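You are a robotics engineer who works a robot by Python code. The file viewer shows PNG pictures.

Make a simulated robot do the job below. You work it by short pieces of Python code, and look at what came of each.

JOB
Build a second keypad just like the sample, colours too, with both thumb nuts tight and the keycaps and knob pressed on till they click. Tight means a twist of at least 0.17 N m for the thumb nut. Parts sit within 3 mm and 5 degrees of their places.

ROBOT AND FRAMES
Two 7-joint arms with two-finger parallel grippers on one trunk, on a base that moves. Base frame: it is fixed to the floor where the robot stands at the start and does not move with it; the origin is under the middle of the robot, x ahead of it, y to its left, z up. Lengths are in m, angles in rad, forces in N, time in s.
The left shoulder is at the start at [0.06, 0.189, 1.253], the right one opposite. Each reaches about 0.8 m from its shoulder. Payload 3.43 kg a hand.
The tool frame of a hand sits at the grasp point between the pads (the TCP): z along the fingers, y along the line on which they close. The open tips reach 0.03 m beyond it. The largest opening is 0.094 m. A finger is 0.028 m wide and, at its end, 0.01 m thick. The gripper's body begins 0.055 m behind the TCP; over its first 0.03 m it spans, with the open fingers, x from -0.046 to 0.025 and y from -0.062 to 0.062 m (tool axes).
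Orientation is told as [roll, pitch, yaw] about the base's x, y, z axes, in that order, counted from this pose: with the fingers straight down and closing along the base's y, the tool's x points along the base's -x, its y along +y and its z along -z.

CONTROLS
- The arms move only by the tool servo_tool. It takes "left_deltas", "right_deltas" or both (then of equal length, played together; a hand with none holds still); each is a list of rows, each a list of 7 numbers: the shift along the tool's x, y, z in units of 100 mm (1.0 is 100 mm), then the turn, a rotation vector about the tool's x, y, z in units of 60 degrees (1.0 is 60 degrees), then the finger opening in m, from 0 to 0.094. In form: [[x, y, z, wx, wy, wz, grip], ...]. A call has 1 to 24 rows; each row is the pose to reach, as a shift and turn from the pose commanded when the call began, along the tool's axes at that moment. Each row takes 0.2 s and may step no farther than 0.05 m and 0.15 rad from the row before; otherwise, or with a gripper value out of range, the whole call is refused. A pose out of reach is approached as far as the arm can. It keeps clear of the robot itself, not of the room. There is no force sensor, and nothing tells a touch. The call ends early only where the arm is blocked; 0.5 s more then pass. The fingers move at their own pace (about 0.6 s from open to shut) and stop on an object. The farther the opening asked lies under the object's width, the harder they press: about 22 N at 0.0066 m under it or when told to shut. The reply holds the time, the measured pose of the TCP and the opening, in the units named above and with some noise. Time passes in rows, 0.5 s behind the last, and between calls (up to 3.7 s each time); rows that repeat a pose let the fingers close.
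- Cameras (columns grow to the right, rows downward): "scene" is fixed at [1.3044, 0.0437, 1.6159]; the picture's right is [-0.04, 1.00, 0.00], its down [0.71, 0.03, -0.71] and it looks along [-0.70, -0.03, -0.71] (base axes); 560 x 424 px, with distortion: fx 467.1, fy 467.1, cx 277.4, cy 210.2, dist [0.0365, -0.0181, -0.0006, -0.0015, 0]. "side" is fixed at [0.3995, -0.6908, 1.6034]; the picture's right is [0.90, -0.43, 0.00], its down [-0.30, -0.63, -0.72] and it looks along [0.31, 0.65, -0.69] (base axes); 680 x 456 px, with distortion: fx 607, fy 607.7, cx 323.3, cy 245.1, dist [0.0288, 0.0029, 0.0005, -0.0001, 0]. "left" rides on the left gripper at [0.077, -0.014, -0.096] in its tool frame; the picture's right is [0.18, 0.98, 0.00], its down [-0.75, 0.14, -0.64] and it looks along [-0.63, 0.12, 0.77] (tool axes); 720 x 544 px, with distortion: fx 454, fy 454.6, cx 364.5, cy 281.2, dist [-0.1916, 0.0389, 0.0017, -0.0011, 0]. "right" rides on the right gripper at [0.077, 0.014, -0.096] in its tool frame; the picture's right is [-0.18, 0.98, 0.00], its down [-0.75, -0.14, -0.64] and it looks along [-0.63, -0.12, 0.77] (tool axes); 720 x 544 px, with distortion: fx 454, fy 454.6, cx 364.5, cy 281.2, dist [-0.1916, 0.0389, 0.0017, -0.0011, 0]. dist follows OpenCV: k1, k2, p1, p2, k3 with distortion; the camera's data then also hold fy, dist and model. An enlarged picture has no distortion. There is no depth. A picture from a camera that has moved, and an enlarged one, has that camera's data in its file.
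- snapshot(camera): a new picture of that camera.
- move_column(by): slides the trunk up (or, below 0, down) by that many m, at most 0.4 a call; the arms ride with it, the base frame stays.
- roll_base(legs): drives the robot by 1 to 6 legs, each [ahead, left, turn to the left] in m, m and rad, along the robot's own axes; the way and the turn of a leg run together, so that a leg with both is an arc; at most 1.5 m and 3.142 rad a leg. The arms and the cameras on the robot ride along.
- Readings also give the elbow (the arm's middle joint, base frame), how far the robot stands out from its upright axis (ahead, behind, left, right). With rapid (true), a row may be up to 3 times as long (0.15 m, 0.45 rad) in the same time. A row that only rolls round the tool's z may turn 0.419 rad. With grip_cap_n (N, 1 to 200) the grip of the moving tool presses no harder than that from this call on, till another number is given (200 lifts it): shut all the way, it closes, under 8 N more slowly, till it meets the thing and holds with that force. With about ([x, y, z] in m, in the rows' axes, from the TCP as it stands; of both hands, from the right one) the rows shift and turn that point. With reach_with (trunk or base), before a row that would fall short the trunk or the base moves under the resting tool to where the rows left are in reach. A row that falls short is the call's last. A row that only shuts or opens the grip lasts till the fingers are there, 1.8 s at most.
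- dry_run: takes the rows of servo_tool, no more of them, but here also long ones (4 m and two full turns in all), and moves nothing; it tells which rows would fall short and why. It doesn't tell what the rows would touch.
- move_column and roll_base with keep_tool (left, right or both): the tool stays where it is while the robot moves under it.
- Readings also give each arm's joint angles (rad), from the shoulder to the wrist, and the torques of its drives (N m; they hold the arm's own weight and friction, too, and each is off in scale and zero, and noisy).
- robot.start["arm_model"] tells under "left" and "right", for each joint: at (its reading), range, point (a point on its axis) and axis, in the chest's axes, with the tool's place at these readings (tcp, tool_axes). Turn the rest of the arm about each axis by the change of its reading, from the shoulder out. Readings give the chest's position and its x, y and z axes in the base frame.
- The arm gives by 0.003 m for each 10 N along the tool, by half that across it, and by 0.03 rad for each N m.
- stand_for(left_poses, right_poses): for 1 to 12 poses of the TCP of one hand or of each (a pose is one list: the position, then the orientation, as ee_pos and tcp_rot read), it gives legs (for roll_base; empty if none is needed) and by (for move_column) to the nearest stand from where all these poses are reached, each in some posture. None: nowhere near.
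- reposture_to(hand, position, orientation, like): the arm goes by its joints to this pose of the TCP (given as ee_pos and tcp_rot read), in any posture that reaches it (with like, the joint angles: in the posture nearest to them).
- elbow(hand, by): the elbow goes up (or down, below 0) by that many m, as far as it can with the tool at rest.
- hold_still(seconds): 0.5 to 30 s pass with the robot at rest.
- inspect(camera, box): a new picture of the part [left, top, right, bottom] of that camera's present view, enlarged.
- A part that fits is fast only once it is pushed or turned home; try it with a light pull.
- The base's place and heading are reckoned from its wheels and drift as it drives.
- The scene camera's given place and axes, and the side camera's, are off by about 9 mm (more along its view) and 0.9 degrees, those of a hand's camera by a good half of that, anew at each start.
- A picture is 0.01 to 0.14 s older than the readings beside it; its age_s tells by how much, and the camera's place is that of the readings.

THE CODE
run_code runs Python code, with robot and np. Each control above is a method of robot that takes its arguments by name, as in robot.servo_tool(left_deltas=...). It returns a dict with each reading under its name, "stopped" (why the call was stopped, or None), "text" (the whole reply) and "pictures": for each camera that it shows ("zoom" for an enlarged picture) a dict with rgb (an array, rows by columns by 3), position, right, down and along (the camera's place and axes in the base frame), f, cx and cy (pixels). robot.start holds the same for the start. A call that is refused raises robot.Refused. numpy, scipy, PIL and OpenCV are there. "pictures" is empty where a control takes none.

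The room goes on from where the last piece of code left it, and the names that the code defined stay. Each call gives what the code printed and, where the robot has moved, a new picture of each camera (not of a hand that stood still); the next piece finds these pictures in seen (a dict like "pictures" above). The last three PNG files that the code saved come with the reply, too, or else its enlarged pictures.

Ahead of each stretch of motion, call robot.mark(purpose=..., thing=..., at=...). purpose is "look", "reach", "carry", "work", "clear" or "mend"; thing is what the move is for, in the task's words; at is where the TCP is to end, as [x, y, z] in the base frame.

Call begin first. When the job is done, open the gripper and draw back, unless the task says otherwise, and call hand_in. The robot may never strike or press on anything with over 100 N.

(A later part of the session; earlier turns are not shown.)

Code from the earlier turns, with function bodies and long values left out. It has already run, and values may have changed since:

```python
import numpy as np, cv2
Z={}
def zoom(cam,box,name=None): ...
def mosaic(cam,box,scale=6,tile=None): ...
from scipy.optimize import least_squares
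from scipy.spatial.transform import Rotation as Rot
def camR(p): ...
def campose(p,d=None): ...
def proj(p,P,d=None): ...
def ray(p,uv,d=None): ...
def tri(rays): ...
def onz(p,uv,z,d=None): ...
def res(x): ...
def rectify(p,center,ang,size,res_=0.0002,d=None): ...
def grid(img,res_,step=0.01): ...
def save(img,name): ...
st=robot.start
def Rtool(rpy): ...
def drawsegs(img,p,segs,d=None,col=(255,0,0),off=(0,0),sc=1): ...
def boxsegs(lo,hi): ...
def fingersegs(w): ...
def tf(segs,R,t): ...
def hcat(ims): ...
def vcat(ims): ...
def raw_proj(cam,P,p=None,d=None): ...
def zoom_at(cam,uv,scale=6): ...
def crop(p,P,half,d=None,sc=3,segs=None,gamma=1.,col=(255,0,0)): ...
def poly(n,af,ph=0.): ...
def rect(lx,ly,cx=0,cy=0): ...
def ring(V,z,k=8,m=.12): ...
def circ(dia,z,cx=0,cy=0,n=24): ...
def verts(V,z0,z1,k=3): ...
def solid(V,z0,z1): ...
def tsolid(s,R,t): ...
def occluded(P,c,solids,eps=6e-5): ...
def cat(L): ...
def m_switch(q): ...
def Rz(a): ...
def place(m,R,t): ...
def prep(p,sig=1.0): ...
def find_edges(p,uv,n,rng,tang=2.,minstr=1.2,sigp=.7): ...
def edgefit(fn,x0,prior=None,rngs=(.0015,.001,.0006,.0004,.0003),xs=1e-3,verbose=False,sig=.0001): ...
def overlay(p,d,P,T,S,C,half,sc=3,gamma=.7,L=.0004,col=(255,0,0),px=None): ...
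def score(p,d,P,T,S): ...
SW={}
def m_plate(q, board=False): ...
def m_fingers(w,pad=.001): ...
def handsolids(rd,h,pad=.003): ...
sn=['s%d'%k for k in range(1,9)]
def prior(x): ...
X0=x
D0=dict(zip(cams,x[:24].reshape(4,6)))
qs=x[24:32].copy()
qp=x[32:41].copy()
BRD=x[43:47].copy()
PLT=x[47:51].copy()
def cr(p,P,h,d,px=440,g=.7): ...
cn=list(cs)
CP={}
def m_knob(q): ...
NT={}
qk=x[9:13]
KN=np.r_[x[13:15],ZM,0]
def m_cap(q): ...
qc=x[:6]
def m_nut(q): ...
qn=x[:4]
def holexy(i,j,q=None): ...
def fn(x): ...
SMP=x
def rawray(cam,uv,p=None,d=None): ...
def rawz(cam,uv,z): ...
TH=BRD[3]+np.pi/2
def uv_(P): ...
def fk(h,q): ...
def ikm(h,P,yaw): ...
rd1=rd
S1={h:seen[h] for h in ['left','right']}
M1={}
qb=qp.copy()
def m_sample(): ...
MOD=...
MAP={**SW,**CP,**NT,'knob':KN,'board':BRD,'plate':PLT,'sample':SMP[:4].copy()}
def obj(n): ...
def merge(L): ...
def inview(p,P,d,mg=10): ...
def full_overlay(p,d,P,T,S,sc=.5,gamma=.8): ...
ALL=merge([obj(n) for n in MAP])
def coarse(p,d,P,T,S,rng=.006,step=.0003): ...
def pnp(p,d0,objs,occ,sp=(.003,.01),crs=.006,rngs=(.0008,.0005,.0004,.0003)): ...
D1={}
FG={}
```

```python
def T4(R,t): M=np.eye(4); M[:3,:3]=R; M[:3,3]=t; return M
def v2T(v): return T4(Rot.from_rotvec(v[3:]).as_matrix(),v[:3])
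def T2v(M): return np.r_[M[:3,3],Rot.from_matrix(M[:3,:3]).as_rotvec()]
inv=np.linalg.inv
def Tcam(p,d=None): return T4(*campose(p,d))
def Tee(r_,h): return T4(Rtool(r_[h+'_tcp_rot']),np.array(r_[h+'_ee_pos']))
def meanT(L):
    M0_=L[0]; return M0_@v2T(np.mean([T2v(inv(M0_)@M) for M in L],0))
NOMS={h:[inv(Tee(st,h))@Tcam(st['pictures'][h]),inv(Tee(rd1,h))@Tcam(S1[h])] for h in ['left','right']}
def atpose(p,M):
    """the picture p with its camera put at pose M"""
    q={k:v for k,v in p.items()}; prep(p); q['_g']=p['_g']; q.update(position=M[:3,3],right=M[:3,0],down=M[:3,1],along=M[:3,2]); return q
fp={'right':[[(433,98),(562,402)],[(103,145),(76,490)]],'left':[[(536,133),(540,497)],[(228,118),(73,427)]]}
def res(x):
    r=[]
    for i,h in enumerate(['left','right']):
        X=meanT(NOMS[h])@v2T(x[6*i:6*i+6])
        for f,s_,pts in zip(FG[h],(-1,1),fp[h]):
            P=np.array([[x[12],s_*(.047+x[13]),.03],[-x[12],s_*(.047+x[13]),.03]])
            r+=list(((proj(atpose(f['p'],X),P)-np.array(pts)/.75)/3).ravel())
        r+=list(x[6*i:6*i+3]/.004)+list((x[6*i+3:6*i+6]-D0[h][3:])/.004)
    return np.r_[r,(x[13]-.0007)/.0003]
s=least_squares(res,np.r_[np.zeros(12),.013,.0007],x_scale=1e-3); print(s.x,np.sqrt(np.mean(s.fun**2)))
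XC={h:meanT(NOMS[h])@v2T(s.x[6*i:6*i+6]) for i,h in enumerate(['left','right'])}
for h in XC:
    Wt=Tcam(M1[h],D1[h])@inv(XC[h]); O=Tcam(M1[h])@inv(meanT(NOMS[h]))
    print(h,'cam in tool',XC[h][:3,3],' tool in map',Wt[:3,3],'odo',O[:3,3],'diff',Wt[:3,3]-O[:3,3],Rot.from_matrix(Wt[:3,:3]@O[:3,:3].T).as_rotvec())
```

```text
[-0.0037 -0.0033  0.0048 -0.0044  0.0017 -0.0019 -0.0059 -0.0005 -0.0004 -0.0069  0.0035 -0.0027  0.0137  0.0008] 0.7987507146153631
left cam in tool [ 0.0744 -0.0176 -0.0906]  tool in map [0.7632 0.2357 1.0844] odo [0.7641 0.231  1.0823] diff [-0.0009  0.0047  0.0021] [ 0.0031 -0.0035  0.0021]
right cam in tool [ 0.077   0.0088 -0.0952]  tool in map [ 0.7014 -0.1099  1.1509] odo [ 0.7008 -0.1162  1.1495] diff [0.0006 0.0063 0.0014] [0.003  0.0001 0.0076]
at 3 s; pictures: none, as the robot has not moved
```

```python
HANDS=['left','right']
NOM={h:meanT(NOMS[h]) for h in HANDS}
RD=rd1; LOG=[]
def Trep(h):
    p=robot.snapshot(camera=h)['pictures'][h]; return Tcam(p),p
CMD={h:Tcam(M1[h])@inv(NOM[h]) for h in HANDS}     # commanded pose, odometry frame (estimate)
O2W={h:Tcam(M1[h],D1[h])@inv(XC[h])@inv(CMD[h]) for h in HANDS}
for h in HANDS:   # keep only yaw and shift
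    M=O2W[h]; R=Rz(np.arctan2(M[1,0],M[0,0])); p=CMD[h][:3,3]; O2W[h]=T4(R,M[:3,:3]@p+M[:3,3]-R@p)
GRIP={'left':.094,'right':.094}
def TP(P,yaw): return T4(Rtool([0,0,yaw]),np.array(P[:3],float))
def yawof(M): return np.arctan2(-M[1,0],-M[0,0])
def tilt(M): return Rot.from_matrix(M[:3,:3]@Rtool([0,0,yawof(M)]).T).as_rotvec()[:2]
def rowof(C,M,g):
    v=T2v(inv(C)@M); return [float(a) for a in np.r_[v[:3]/.1,v[3:]/(np.pi/3),g]]
def curve(pts,r=.03,n=400):
    """polyline with rounded corners, dense"""
    pts=[np.array(p,float) for p in pts]; out=[pts[0]]
    for i in range(1,len(pts)-1):
        a,b,c=pts[i-1],pts[i],pts[i+1]; la,lc=np.linalg.norm(a-b),np.linalg.norm(c-b)
        ra=min(r,la*(.75 if i==1 else .5)); rc=min(r,lc*(.75 if i==len(pts)-2 else .5))
        p0=b+(a-b)*ra/max(la,1e-9); p2=b+(c-b)*rc/max(lc,1e-9)
        for t in np.linspace(0,1,15): out.append((1-t)**2*p0+2*t*(1-t)*b+t*t*p2)
    out.append(pts[-1]); out=np.array(out); s=np.r_[0,np.cumsum(np.linalg.norm(np.diff(out,axis=0),axis=1)+1e-12)]
    ss=np.linspace(0,s[-1],n); return np.stack([np.interp(ss,s,out[:,k]) for k in range(3)],1),ss
def plan(A,B,via=(),g0=None,g1=None,r=.04,vmax=.045,wmax=.135,rotwin=(0,1),gwin=(0,.6),nmin=2,dyaw=None):
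    """poses from A to B (4x4) through rounded via points; returns list of (pose, grip)"""
    X,s=curve([A[:3,3],*via,B[:3,3]],r); f=s/s[-1]
    dy=(yawof(B)-yawof(A)+np.pi)%(2*np.pi)-np.pi if dyaw is None else dyaw
    rest=Rot.from_matrix(B[:3,:3]@(Rz(dy)@A[:3,:3]).T).as_rotvec()
    fr=np.clip((f-rotwin[0])/(rotwin[1]-rotwin[0]),0,1)
    cost=np.r_[0,np.cumsum(np.maximum(np.diff(s)/vmax,np.diff(fr)*(abs(dy)+np.linalg.norm(rest))/wmax))]
    L=cost[-1]; n=max(nmin,int(np.ceil(L+min(2,1.2*np.sqrt(L)))))
    w=np.minimum(1,np.minimum((np.arange(n)+1)/2.2,(n-np.arange(n)-.3)/2.6)); 
    while L/w.sum()>1.02: n+=1; w=np.minimum(1,np.minimum((np.arange(n)+1)/2.2,(n-np.arange(n)-.3)/2.6))
    c=np.cumsum(w)/w.sum()*L; out=[]
    for ci in c:
        fi=np.interp(ci,cost,f); a=np.interp(fi,f,fr); P=np.array([np.interp(fi,f,X[:,k]) for k in range(3)])
        gi=g0+(g1-g0)*np.clip((fi-gwin[0])/(gwin[1]-gwin[0]),0,1)
        out.append((T4(Rot.from_rotvec(rest*a).as_matrix()@Rz(dy*a)@A[:3,:3],P),g1 if fi>=gwin[0] else g0))
    return out
def run(seq,dry=False,**kw):
    """seq: {hand: [(pose in odometry frame, grip)]}"""
    global RD
    n=max(len(v) for v in seq.values()); seq={h:v+[v[-1]]*(n-len(v)) for h,v in seq.items()}
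    assert n<=24,n
    a={h+'_deltas':[rowof(CMD[h],M,g) for M,g in v] for h,v in seq.items()}
    if dry: return robot.dry_run(**a)
    RD=robot.servo_tool(**a,**kw)
    for h,v in seq.items(): CMD[h]=v[-1][0]; GRIP[h]=v[-1][1]
    LOG.append(dict(rd={k:v for k,v in RD.items() if k!='pictures'},cmd={h:CMD[h].copy() for h in HANDS},cam={h:Tcam(p) for h,p in RD['pictures'].items() if h in HANDS}))
    if RD['stopped']: print('STOPPED',RD['stopped'])
    for h in seq:
        e=T2v(inv(CMD[h])@Tee(RD,h)); s_='%s t=%.1f n=%d w=%.4f ee-cmd %s'%(h,RD['time_s'],n,RD[h+'_width'],np.round(e*1e3,1))
        if h in RD['pictures']: s_+=' cam-cmd %s'%np.round(T2v(inv(CMD[h])@Tcam(RD['pictures'][h])@inv(NOM[h]))*1e3,1)
        print(s_,'\n   q',RD[h+'_joint angles'],'tau',RD[h+'_joint torques'])
    return RD
def toO(h,M): return inv(O2W[h])@M
def pO(h,P): return (inv(O2W[h])@np.r_[P[:3],1])[:3]
def mark(h,purpose,thing,M): robot.mark(purpose=purpose,thing=thing,at=[float(a) for a in M[:3,3]])
h='right'
B=toO(h,TP(PLT[:3]+[0,0,.055],TH+np.pi/2))
seq=plan(CMD[h],B,via=[B[:3,3]+[0,0,.07]],g0=.094,g1=.086,r=.08,rotwin=(0,.9))
print(len(seq)); print(run({h:seq},dry=True)['text'])
```

```text
15
every row is in reach
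at 3 s; pictures: scene, side
```

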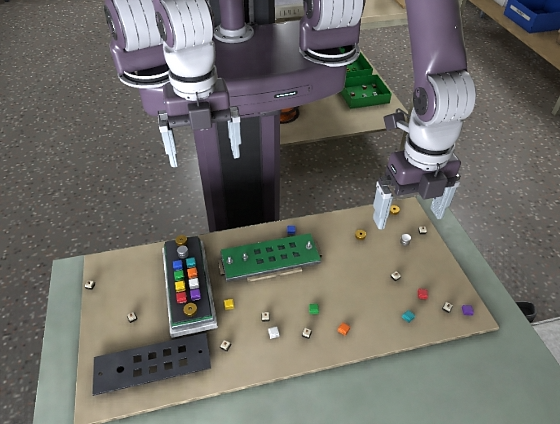

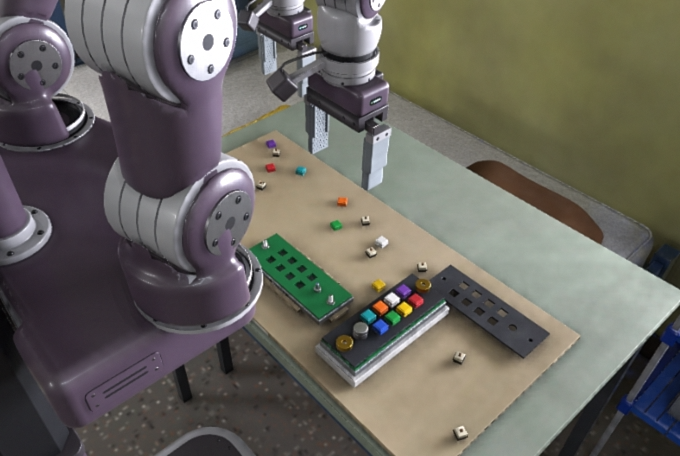

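```python
mark(h,'reach','the dark plate',toO(h,TP(PLT[:3]+[0,0,.025],TH+np.pi/2)))
run({h:seq}); print(RD['text']); print(RD['pictures'].keys())
```

```text
right t=7.0 n=15 w=0.0860 ee-cmd [ 1.2 -1.1  0.   2.  -4.   3.8] 
   q [0.169, 1.148, 0.279, 1.213, 0.009, 0.494, -1.752] tau [0.54, -15.88, -9.11, -3.02, 0.05, 0.05, -0.08]
time_s: 7.0
left_ee_pos: [0.7657, 0.232, 1.082]
left_tcp_rot: [-0.001, 0.002, 0.273]
left_width: 0.094
left_joint angles: [0.033, 0.524, 0.311, 1.597, 0.0, 0.709, -0.033]
left_joint torques: [0.69, -13.69, -7.8, -4.35, 0.21, -0.17, -0.08]
left_elbow: [0.5692, 0.1713, 1.4714]
right_ee_pos: [0.9279, -0.2124, 0.8781]
right_tcp_rot: [-0.002, -0.004, 1.846]
right_width: 0.086
right_joint angles: [0.169, 1.148, 0.279, 1.213, 0.009, 0.494, -1.752]
right_joint torques: [0.54, -15.88, -9.11, -3.02, 0.05, 0.05, -0.08]
right_elbow: [0.7678, -0.2277, 1.3055]
right joints allow a turn about the tool's z of: [4.712, -1.222]
trunk travel left (down, up): [-0.825, 0.165]
robot x, y, heading: [0.353, -0.0963, 0.272]
stands out: [0.582, 0.249, 0.265, 0.372]
chest position: [0.3554, -0.0939, 1.2523]
chest axes: [[0.963, 0.2694, -0.0024], [-0.2694, 0.963, 0.0002], [0.0024, 0.0004, 1.0]]
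dict_keys([])
at 7 s; pictures: scene, right, side
```

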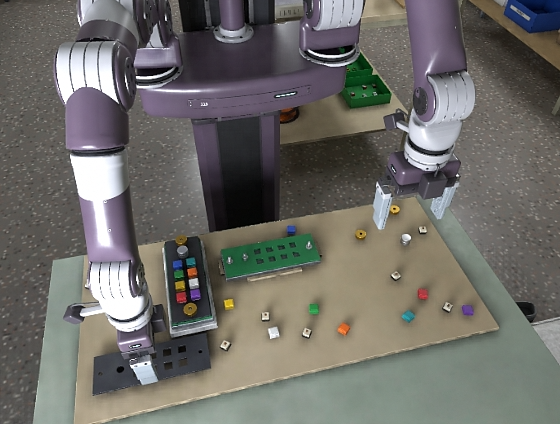

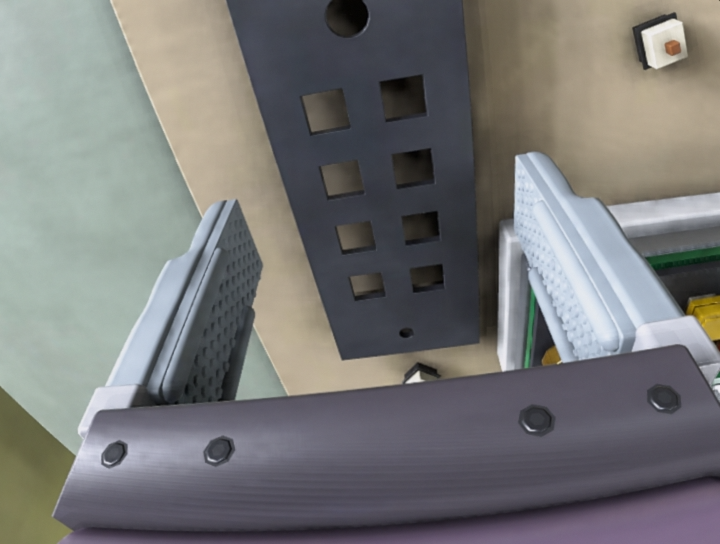

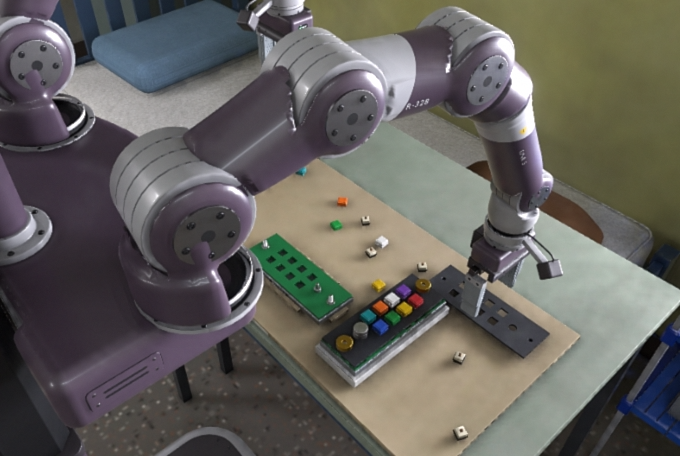

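```python
VIEWS=[]
def look(h,box=(0,0,720,410),scale=3):
    p=mosaic(h,list(box),scale=scale); p['w']=RD[h+'_width']; p['rep']=Tcam(p); p['h']=h; p['ee']=Tee(RD,h); p['cmd']=CMD[h].copy()
    return p
def tool_solids(W,w,pad=.0015): return [tsolid(s_,W[:3,:3],W[:3,3]) for s_ in m_fingers(w,pad)]
def locate(p,objs,extra=(),crs=.005,sp=(.003,.006),keep=True):
    """pose of the hand in the map from its camera's picture"""
    h=p['h']; W0=O2W[h]@p['rep']@inv(NOM[h]); q=atpose(p,W0@XC[h])
    d,I,(P,T)=pnp(q,np.zeros(6),objs,tool_solids(W0,p['w'])+list(extra),sp=sp,crs=crs)
    Cm=Tcam(q,d); W=Cm@inv(XC[h]); p['meas']=Cm; p['I']=I; p['W']=W; p['PT']=(P,T)
    print(h,'fit rms %.2f n=%d'%(edgefit.last['rms'],edgefit.last['n'][0]),'tool',W[:3,3],'yaw-TH %.4f'%(yawof(W)-TH),'tilt',tilt(W),'vs pred',np.round((W[:3,3]-W0[:3,3])*1e3,2),np.round(Rot.from_matrix(W[:3,:3]@W0[:3,:3].T).as_rotvec()*1e3,1))
    if keep: VIEWS.append(dict(h=h,rep=p['rep'],meas=Cm,I=I,ee=p['ee'],cmd=p['cmd'],w=p['w']))
    return W
def m_pads(w,q):
    a,dl,zt=q; L=[]
    for s_ in (1,-1):
        y=s_*(w/2+dl); t=np.linspace(-.7,.7,10)*a
        L.append((np.c_[t,np.full(10,y),np.full(10,zt)],np.tile([1.,0,0],(10,1))))
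        z=np.linspace(.012,.027,8); L.append((np.c_[np.full(8,a),np.full(8,y),z],np.tile([0,0,1.],(8,1))))
        yy=y+s_*np.linspace(.0008,.0022,4); L.append((np.c_[np.full(4,a),yy,np.full(4,zt)],np.tile([0,1.,0],(4,1))))
        z=np.linspace(.0265,.029,4); L.append((np.c_[np.full(4,-a),np.full(4,y),z],np.tile([0,0,1.],(4,1))))
    return (*cat(L),[])
QF=np.array([.0137,.0008,.03])
def show(p,name='a.png',sc=.5,more=()):
    q=atpose(p,p['meas']); W=p['W']; m=merge([(*p['PT'],[]),place(m_pads(p['w'],QF),W[:3,:3],W[:3,3]),*more])
    save(full_overlay(q,None,m[0],m[1],[],sc=sc),name)
p2=look('right'); print(np.round(T2v(inv(CMD[h])@p2['rep']@inv(NOM[h]))*1e3,1))
W=locate(p2,['plate','s2']); print(PLT)
show(p2,sc=.55)
ims=[]
for c in ['side','scene']:
    z=zoom_at(c,raw_proj(c,PLT[:3]+[0,0,.03],d=D0[c])[0],scale=6); im=z['rgb'].copy(); im=cv2.resize(im,None,fx=1.3,fy=1.3,interpolation=cv2.INTER_CUBIC)
    drawsegs(im,z,tf(fingersegs(.086),W[:3,:3],W[:3,3]),D0[c],sc=1.3); ims.append(im); Z['hover_'+c]=z
save(hcat(ims),'b.png')
```

```text
[ 0.9 -2.3 -1.2  2.7 -2.   4.5]
right fit rms 0.94 n=240 tool [ 0.9276 -0.203   0.8818] yaw-TH 1.5670 tilt [ 0.0028 -0.0012] vs pred [-2.68  0.68  0.98] [0.1 0.8 0.7]
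[ 0.9278 -0.2035  0.8246 -1.2843]
at 7 s; pictures: a.png, b.png
```

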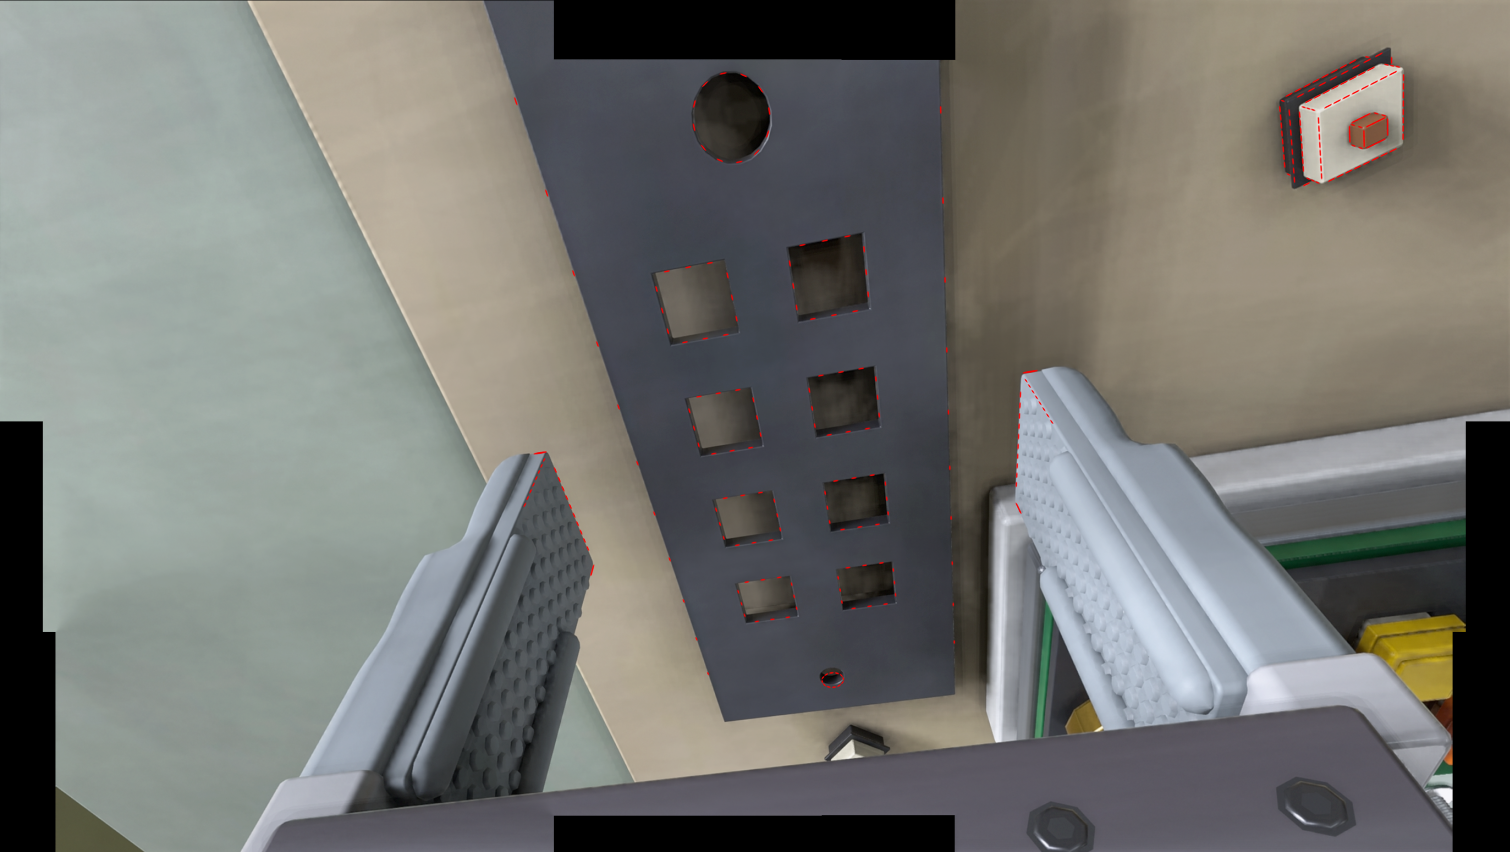

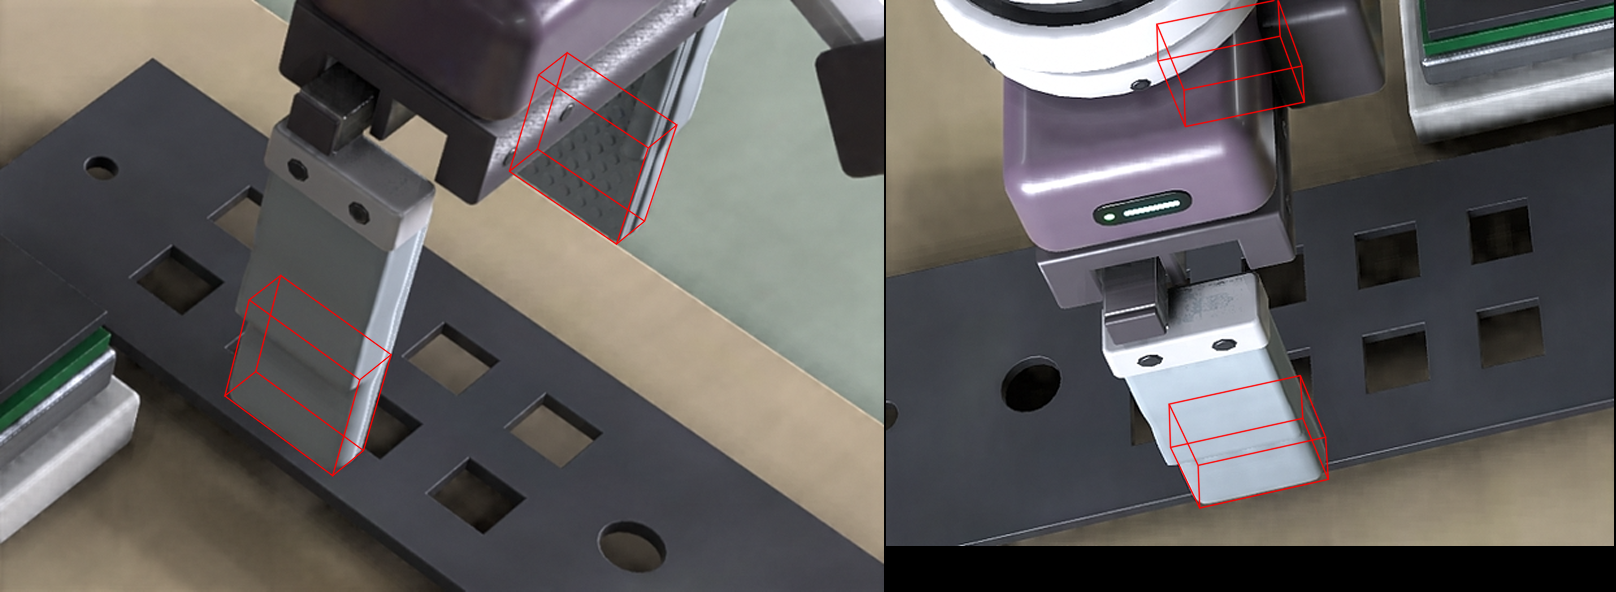

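```python
def rel(h,W,P,yaw):
    """commanded pose that brings the hand from its measured map pose W to map place P, yaw"""
    C=CMD[h]; R=O2W[h][:3,:3]
    dy=(yaw-yawof(W)+np.pi)%(2*np.pi)-np.pi
    return T4(Rz(dy)@C[:3,:3],C[:3,3]+R.T@(np.array(P[:3])-W[:3,3]))
def line(A,B,n,g0,g1=None):
    g1=g0 if g1 is None else g1; v=T2v(inv(A)@B); out=[]
    for i in range(1,n+1):
        t=i/n; s_=np.sin(t*np.pi/2)**1.3 if n>2 else t
        out.append((A@v2T(v*s_),g0+(g1-g0)*t))
    return out
def up(M,dz): M=M.copy(); M[2,3]+=dz; return M
h='right'
B=rel(h,W,PLT[:3]+[0,0,.0258],PLT[3]+np.pi)
run({h:line(CMD[h],B,3,.086)+[(B,.086),(B,.064),(B,.064)]})
p3=look(h); W=locate(p3,['plate','s2']); show(p3,sc=.55)
```

```text
right t=9.0 n=6 w=0.0715 ee-cmd [-1.7 -1.5 -2.2 -1.  -5.  -2.5] 
   q [0.169, 1.241, 0.276, 1.143, 0.01, 0.48, -1.761] tau [0.45, -15.73, -9.28, -2.99, 0.08, 0.02, -0.04]
right fit rms 0.96 n=204 tool [ 0.9278 -0.2026  0.8518] yaw-TH 1.5775 tilt [-0.0044  0.0084] vs pred [-1.23  0.72  1.92] [-9.6  8.4  3.4]
at 9 s; pictures: scene, right, side, a.png
```

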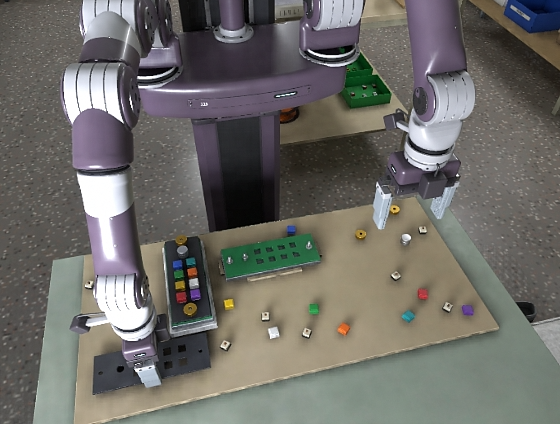

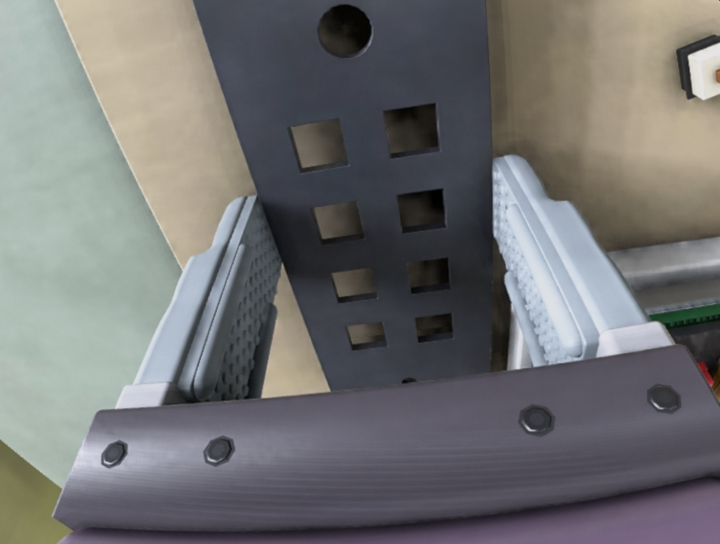

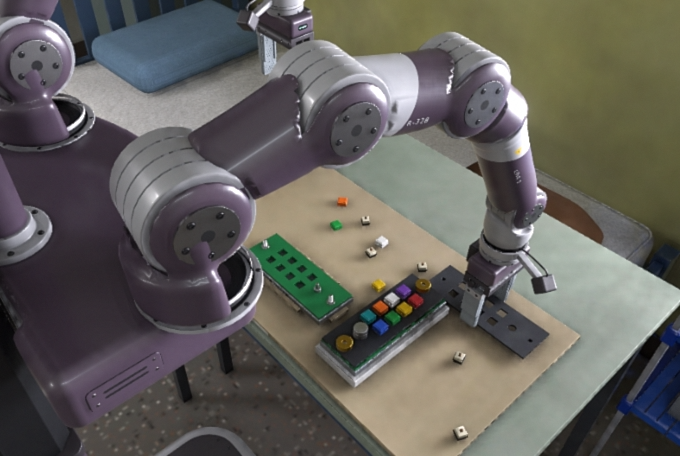

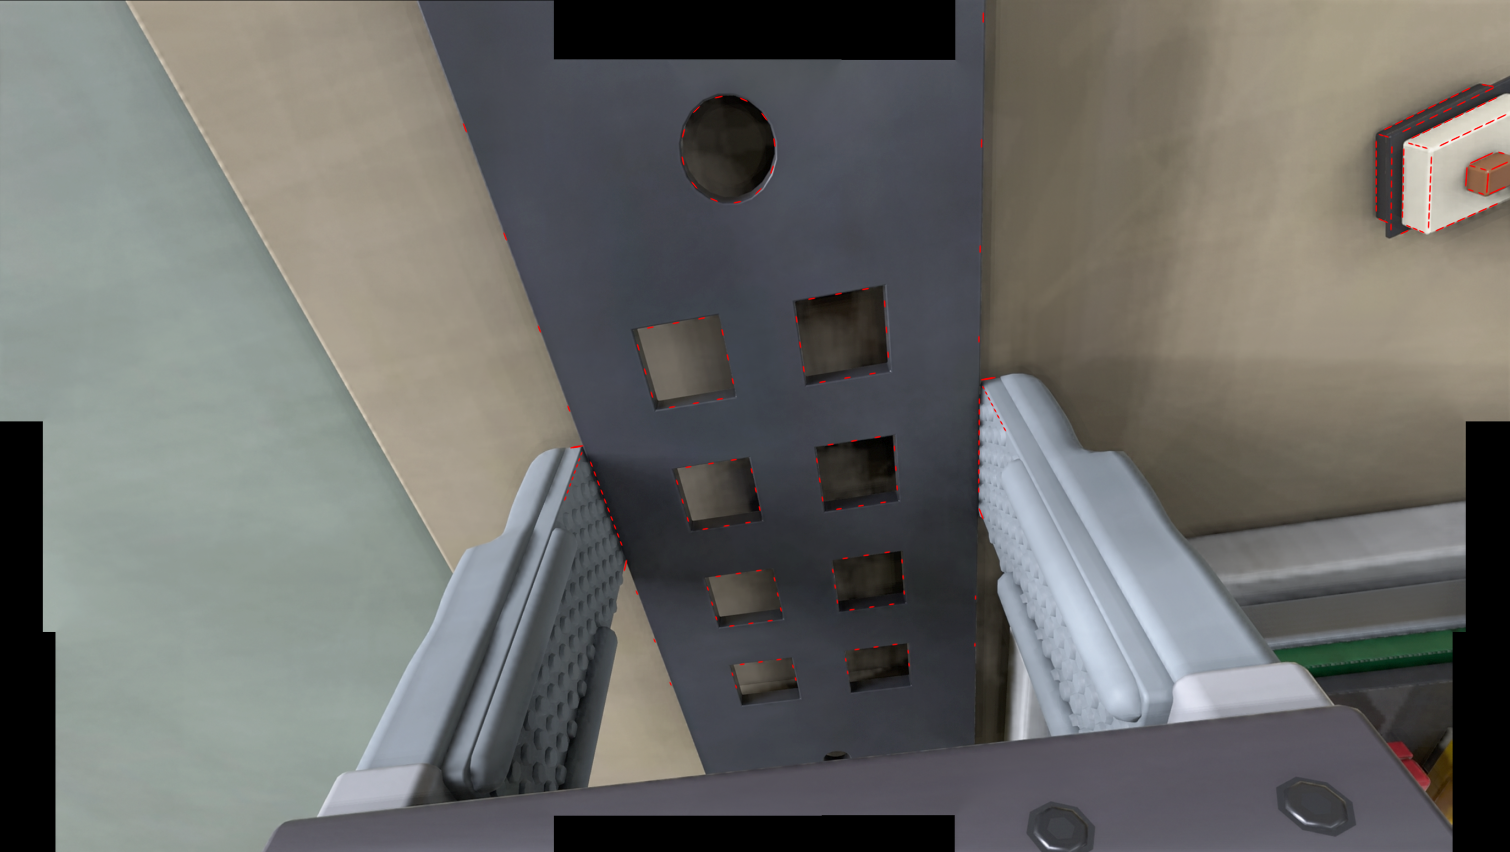

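```python
def inhand(p,mod,G0,crs=.003,sp=(.002,.02),rngs=(.0008,.0005,.0004,.0003),occ=None,sgv=None):
    """pose G (tool frame) of a held part"""
    h=p['h']; q=atpose(p,XC[h]); S0=m_fingers(p['w']+.0016,0)[:4]+[m_fingers(p['w'],.001)[4]] if occ is None else occ
    sg_=np.array([sp[0]]*3+[sp[1]]*3) if sgv is None else np.array(sgv); x=np.zeros(6)
    def pl(x): G=G0@v2T(x); return place(mod,G[:3,:3],G[:3,3])
    if crs:
        m=pl(x); c=coarse(q,None,m[0],m[1],m[2]+S0,crs,step=.0002)
        x=least_squares(lambda x:np.r_[(proj(q,c[0]+(G0@v2T(x))[:3,3]-G0[:3,3])[0]-c[1])/.5,x/sg_],x,x_scale=1e-3).x
    def fn(x): m=pl(x); return [(q,None,m[0],m[1],m[2]+S0)]
    x=edgefit(fn,x,lambda x:x/sg_,rngs=rngs); G=G0@v2T(x); m=pl(x); vis=~occluded(m[0],XC[h][:3,3],m[2]+S0)
    p['held']=(m[0][vis],m[1][vis],[])
    print('held: rms %.2f n=%d'%(edgefit.last['rms'],edgefit.last['n'][0]),'pos',np.round(G[:3,3]*1e3,2),'rot vs guess',np.round(Rot.from_matrix(G[:3,:3]@G0[:3,:3].T).as_rotvec()*1e3,1))
    return G
print(np.round(T2v(inv(CMD[h])@p3['rep']@inv(NOM[h]))*1e3,1))
VIEWS.pop()
G0=inv(TP(PLT[:3]+[0,0,.027],PLT[3]+np.pi))@T4(Rz(PLT[3]),PLT[:3])
Gp=inhand(p3,MOD['plate'],G0,occ=m_fingers(p3['w'],.001))
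G2=inhand(p2,MOD['plate'],inv(p2['W'])@T4(Rz(PLT[3]),PLT[:3]),occ=m_fingers(p2['w'],.001))
print('move by pictures',T2v(G2@inv(Gp))*1e3,' by reported camera poses',T2v(NOM[h]@inv(p2['rep'])@p3['rep']@inv(NOM[h]))*1e3,' by ee',T2v(inv(p2['ee'])@p3['ee'])*1e3,'cmd',T2v(inv(p2['cmd'])@p3['cmd'])*1e3,sep='\n')
ims=[]
W=p3['W']
for c in ['side','scene']:
    z=zoom_at(c,raw_proj(c,PLT[:3]+[0,0,.0],d=D0[c])[0],scale=6); im=z['rgb'].copy(); im=cv2.resize(im,None,fx=1.3,fy=1.3,interpolation=cv2.INTER_CUBIC); ims.append((255*(im/255.)**.7).astype(np.uint8))
save(hcat(ims),'b.png')
```

```text
[-0.3 -1.1 -1.7  1.5 -5.   0.4]
held: rms 0.82 n=124 pos [ 0.82 -0.06 27.21] rot vs guess [-1.3 -0.3  5.8]
held: rms 0.83 n=136 pos [ 0.41 -0.11 57.76] rot vs guess [-5.  -6.1 -0.1]
move by pictures
[-0.3166 -0.1862 30.5402 -5.59   -3.4446 -9.686 ]
 by reported camera poses
[-0.6551  1.2102 30.893  -1.1556 -2.948  -7.8149]
 by ee
[-2.2472 -0.4013 29.2101 -3.045  -1.005  -9.9994]
cmd
[ 0.5224 -0.1019 31.4098 -0.      0.     -3.7487]
at 9 s; pictures: b.png
```

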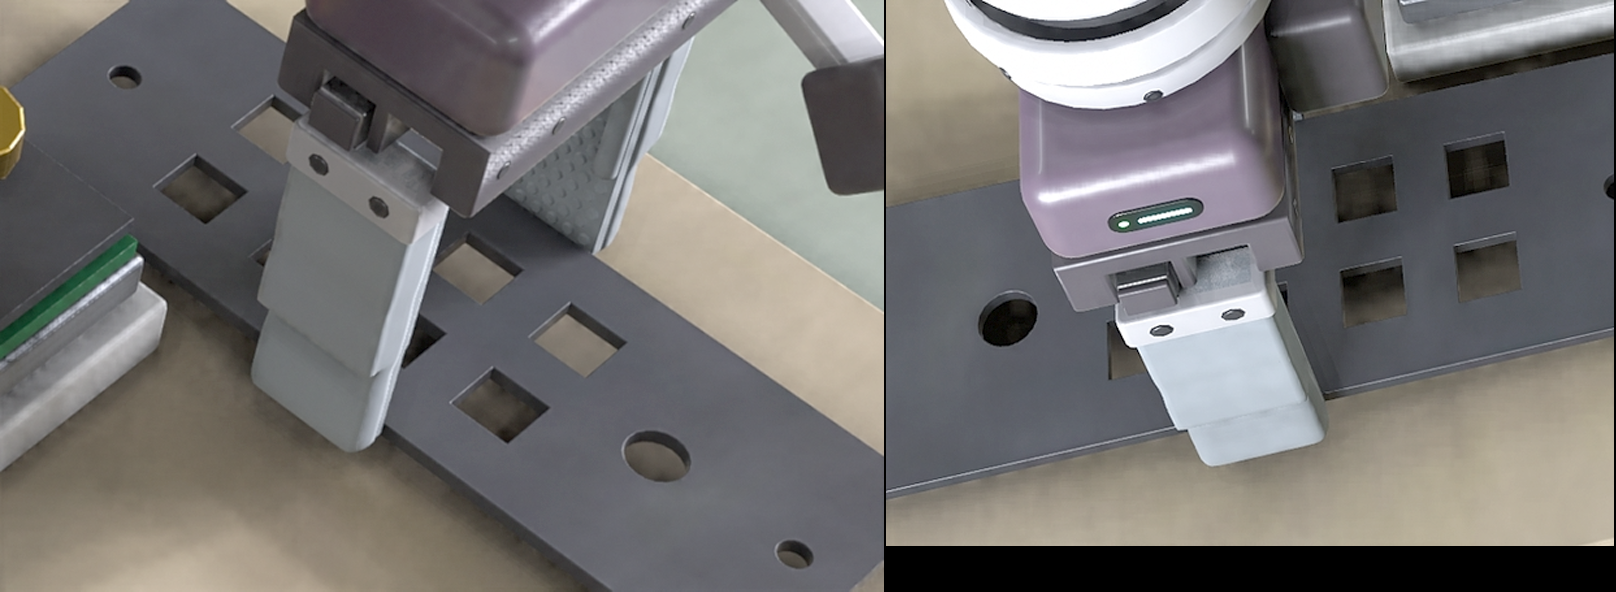

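```python
def settle_frame(h,W,p):
    """tie the odometry frame to the map at the last measured pose"""
    O=p['rep']@inv(NOM[h]); R=O2W[h][:3,:3]; O2W[h]=T4(R,W[:3,3]-R@O[:3,3])
O2W_far=O2W[h].copy(); O2W_far[:3,3]+=np.array([-.0013,.0003,.001]); O2W[h]=O2W_far
Tb=T4(Rz(BRD[3]),BRD[:3]+[0,0,.0042])      # the plate's seat
Wt=Tb@inv(Gp); print(Wt[:3,3],yawof(Wt)-TH,tilt(Wt))
B=toO(h,TP(Wt[:3,3]+[0,0,.021],yawof(Wt)))
A=CMD[h]; v1=A[:3,3]+[0,0,.08]; v2=np.r_[B[:2,3],v1[2]]
seq=plan(A,B,via=[v1,v2],g0=.064,g1=.064,r=.03,vmax=.035)
print(len(seq)); print(np.array([np.r_[uv_(O2W[h]@np.r_[M[:3,3],1])] for M,g in seq]))
mark(h,'carry','the dark plate onto the studs',toO(h,Wt))
run({h:seq})
p4=look(h); Gp=inhand(p4,MOD['plate'],Gp,occ=m_fingers(p4['w'],.001))
```

```text
[ 0.6719 -0.0035  0.8629] 1.5765931838151919 [ 0.0001 -0.0013]
15
[[ 0.8314 -0.4573  0.8637]
 [ 0.8314 -0.4573  0.8929]
 [ 0.8264 -0.4503  0.9227]
 [ 0.8086 -0.4253  0.9291]
 [ 0.79   -0.3991  0.9291]
 [ 0.7714 -0.373   0.9291]
 [ 0.7528 -0.3468  0.9291]
 [ 0.7341 -0.3206  0.9291]
 [ 0.7155 -0.2945  0.9291]
 [ 0.6969 -0.2683  0.9291]
 [ 0.6783 -0.2421  0.9291]
 [ 0.6597 -0.216   0.9291]
 [ 0.6449 -0.1951  0.9133]
 [ 0.6435 -0.1933  0.8926]
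 [ 0.6435 -0.1933  0.8839]]
right t=13.1 n=15 w=0.0715 ee-cmd [-1.6 -0.2 -1.8 -1.  -3.  -0.5] 
   q [-0.595, 0.806, 0.583, 1.698, 0.058, 0.051, -1.047] tau [0.64, -13.04, -7.15, -1.03, -0.05, -0.06, -0.01]
held: rms 0.74 n=124 pos [ 1.05  0.05 26.85] rot vs guess [ 0.6  3.4 -0.1]
at 13 s; pictures: scene, right, side, 198_zoom.png, 199_zoom.png, 200_zoom.png
```

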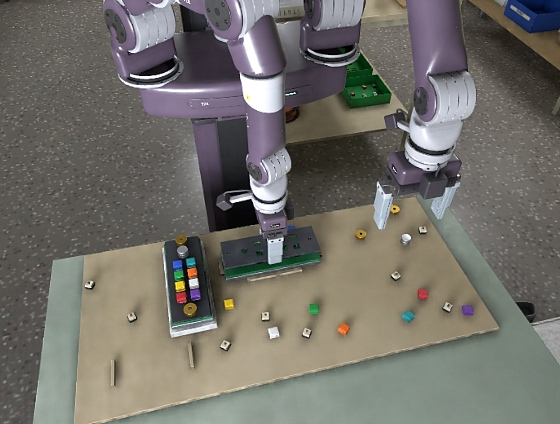

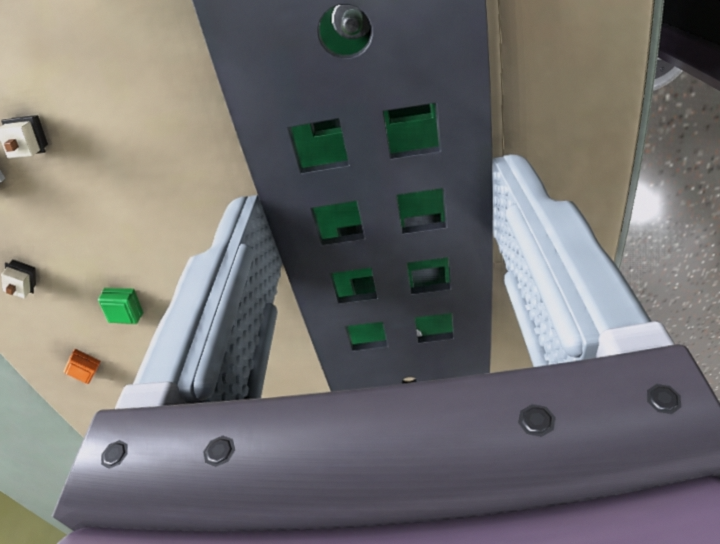

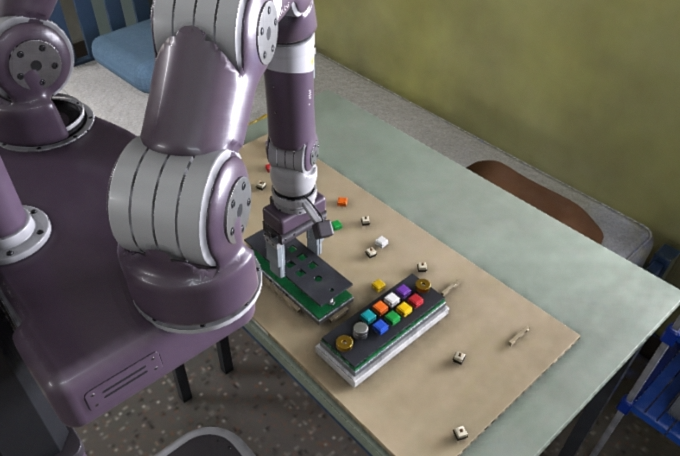

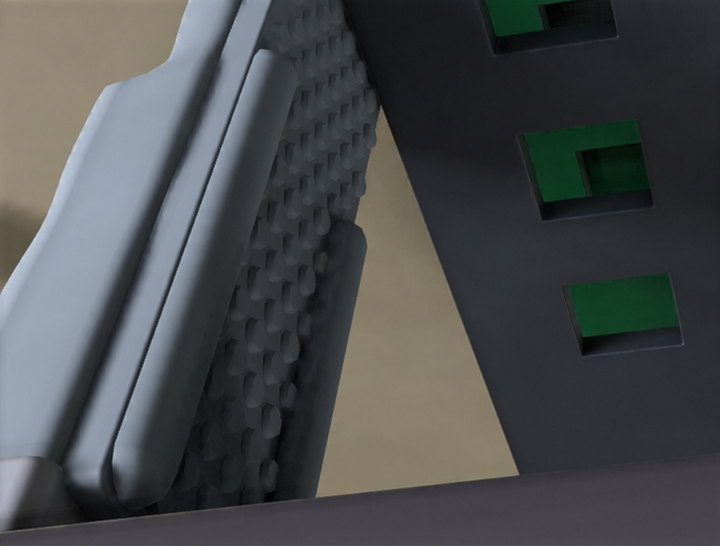

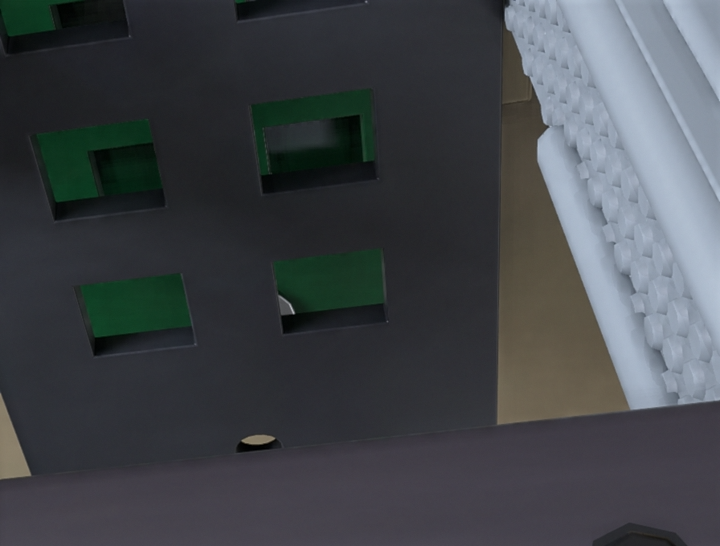

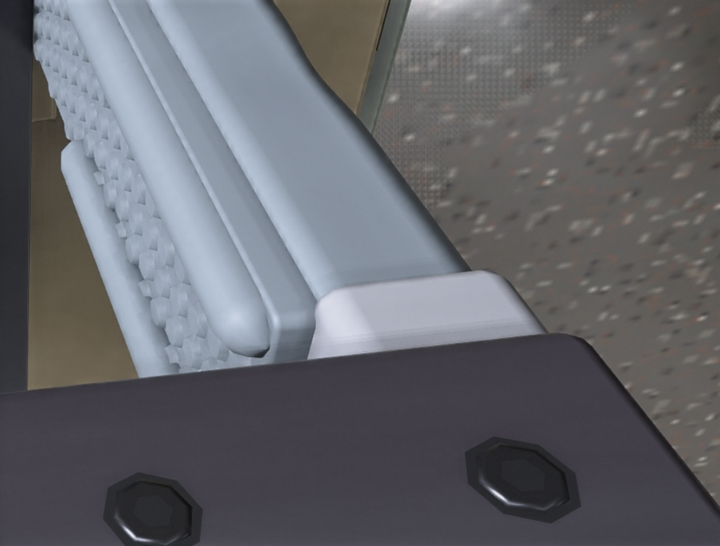

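```python
def statics(P,scale=6,cams_=('side','scene')): return {c:zoom_at(c,raw_proj(c,P,d=D0[c])[0],scale) for c in cams_}
def studs_model():
    L=[circ(.0052,.0148,s_*qp[5],n=10) for s_ in (1,-1)]
    return (*cat(L),[])
def plate_static(G_guess,W,w):
    ps={'side':mosaic('side',[240,222,360,325]),'scene':mosaic('scene',[212,218,330,285])}
    S=tool_solids(W,w,.003)+[tsolid(solid(rect(.09,.14,-.01),-.3,-.05),W[:3,:3],W[:3,3]),tsolid(solid(rect(.07,.05,.08),-.15,-.08),W[:3,:3],W[:3,3])]
    def pl(x): G=G_guess@v2T(x); return place(MOD['plate'],G[:3,:3],G[:3,3])
    x=np.zeros(6); C={c:coarse(p,D0[c],*pl(x)[:2],S,.004) for c,p in ps.items()}
    x[:3]=least_squares(lambda t:np.concatenate([proj(ps[c],C[c][0]+G_guess[:3,:3]@t,D0[c])[0]-C[c][1] for c in ps]),np.zeros(3),x_scale=1e-3).x
    x=edgefit(lambda x:[(p,D0[c],*pl(x)[:2],S) for c,p in ps.items()],x,lambda x:x/.02,rngs=(.001,.0007,.0005,.0004))
    print('rms',edgefit.last['rms'],edgefit.last['n'])
    m=merge([pl(x),obj('board')]); G=G_guess@v2T(x); Sp=[tsolid(solid(rect(qp[0],qp[1]),-.003,-.0002),G[:3,:3],G[:3,3])]
    save(hcat([full_overlay(p,D0[c],m[0],m[1],S+Sp,sc=1,gamma=.7) for c,p in ps.items()]),'b.png')
    return G
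W0=O2W[h]@p4['rep']@inv(NOM[h])
Gs=plate_static(W0@Gp,W0,.0715)
print('plate vs seat (fixed cameras)',T2v(inv(Tb)@Gs)*1e3)
W=locate(p4,['s4','s5','green','orange'])
print('plate vs seat (hand camera)',T2v(inv(Tb)@W@Gp)*1e3)
print(np.round(T2v(inv(CMD[h])@p4['rep']@inv(NOM[h]))*1e3,1))
Wst=Gs@inv(Gp); q=atpose(p4,Wst@XC[h]); b=merge([obj('board'),place((*cat([circ(.012,.007,qp[6]),circ(.006,.016,qp[6])]),[]),Rz(BRD[3]),BRD[:3]),obj('green'),obj('s4')])
im=full_overlay(q,None,*b,sc=.8,gamma=.6); save(im[:1100,:1700],'a.png')
```

```text
rms 0.9716912965645748 [107, 103]
plate vs seat (fixed cameras) [ 0.289   1.3926 24.6586 -3.7799  0.7741  2.8747]
right fit rms 1.07 n=407 tool [ 0.6734 -0.0031  0.8861] yaw-TH 1.5768 tilt [0.004  0.0004] vs pred [-0.16  0.9   0.62] [ 1.1 -0.4  0.3]
plate vs seat (hand camera) [ 0.1614  1.4306 23.5905  0.0714  0.8962  0.2474]
[ 1.  -1.5 -1.6  0.1 -3.   0.1]
at 13 s; pictures: b.png, a.png
```

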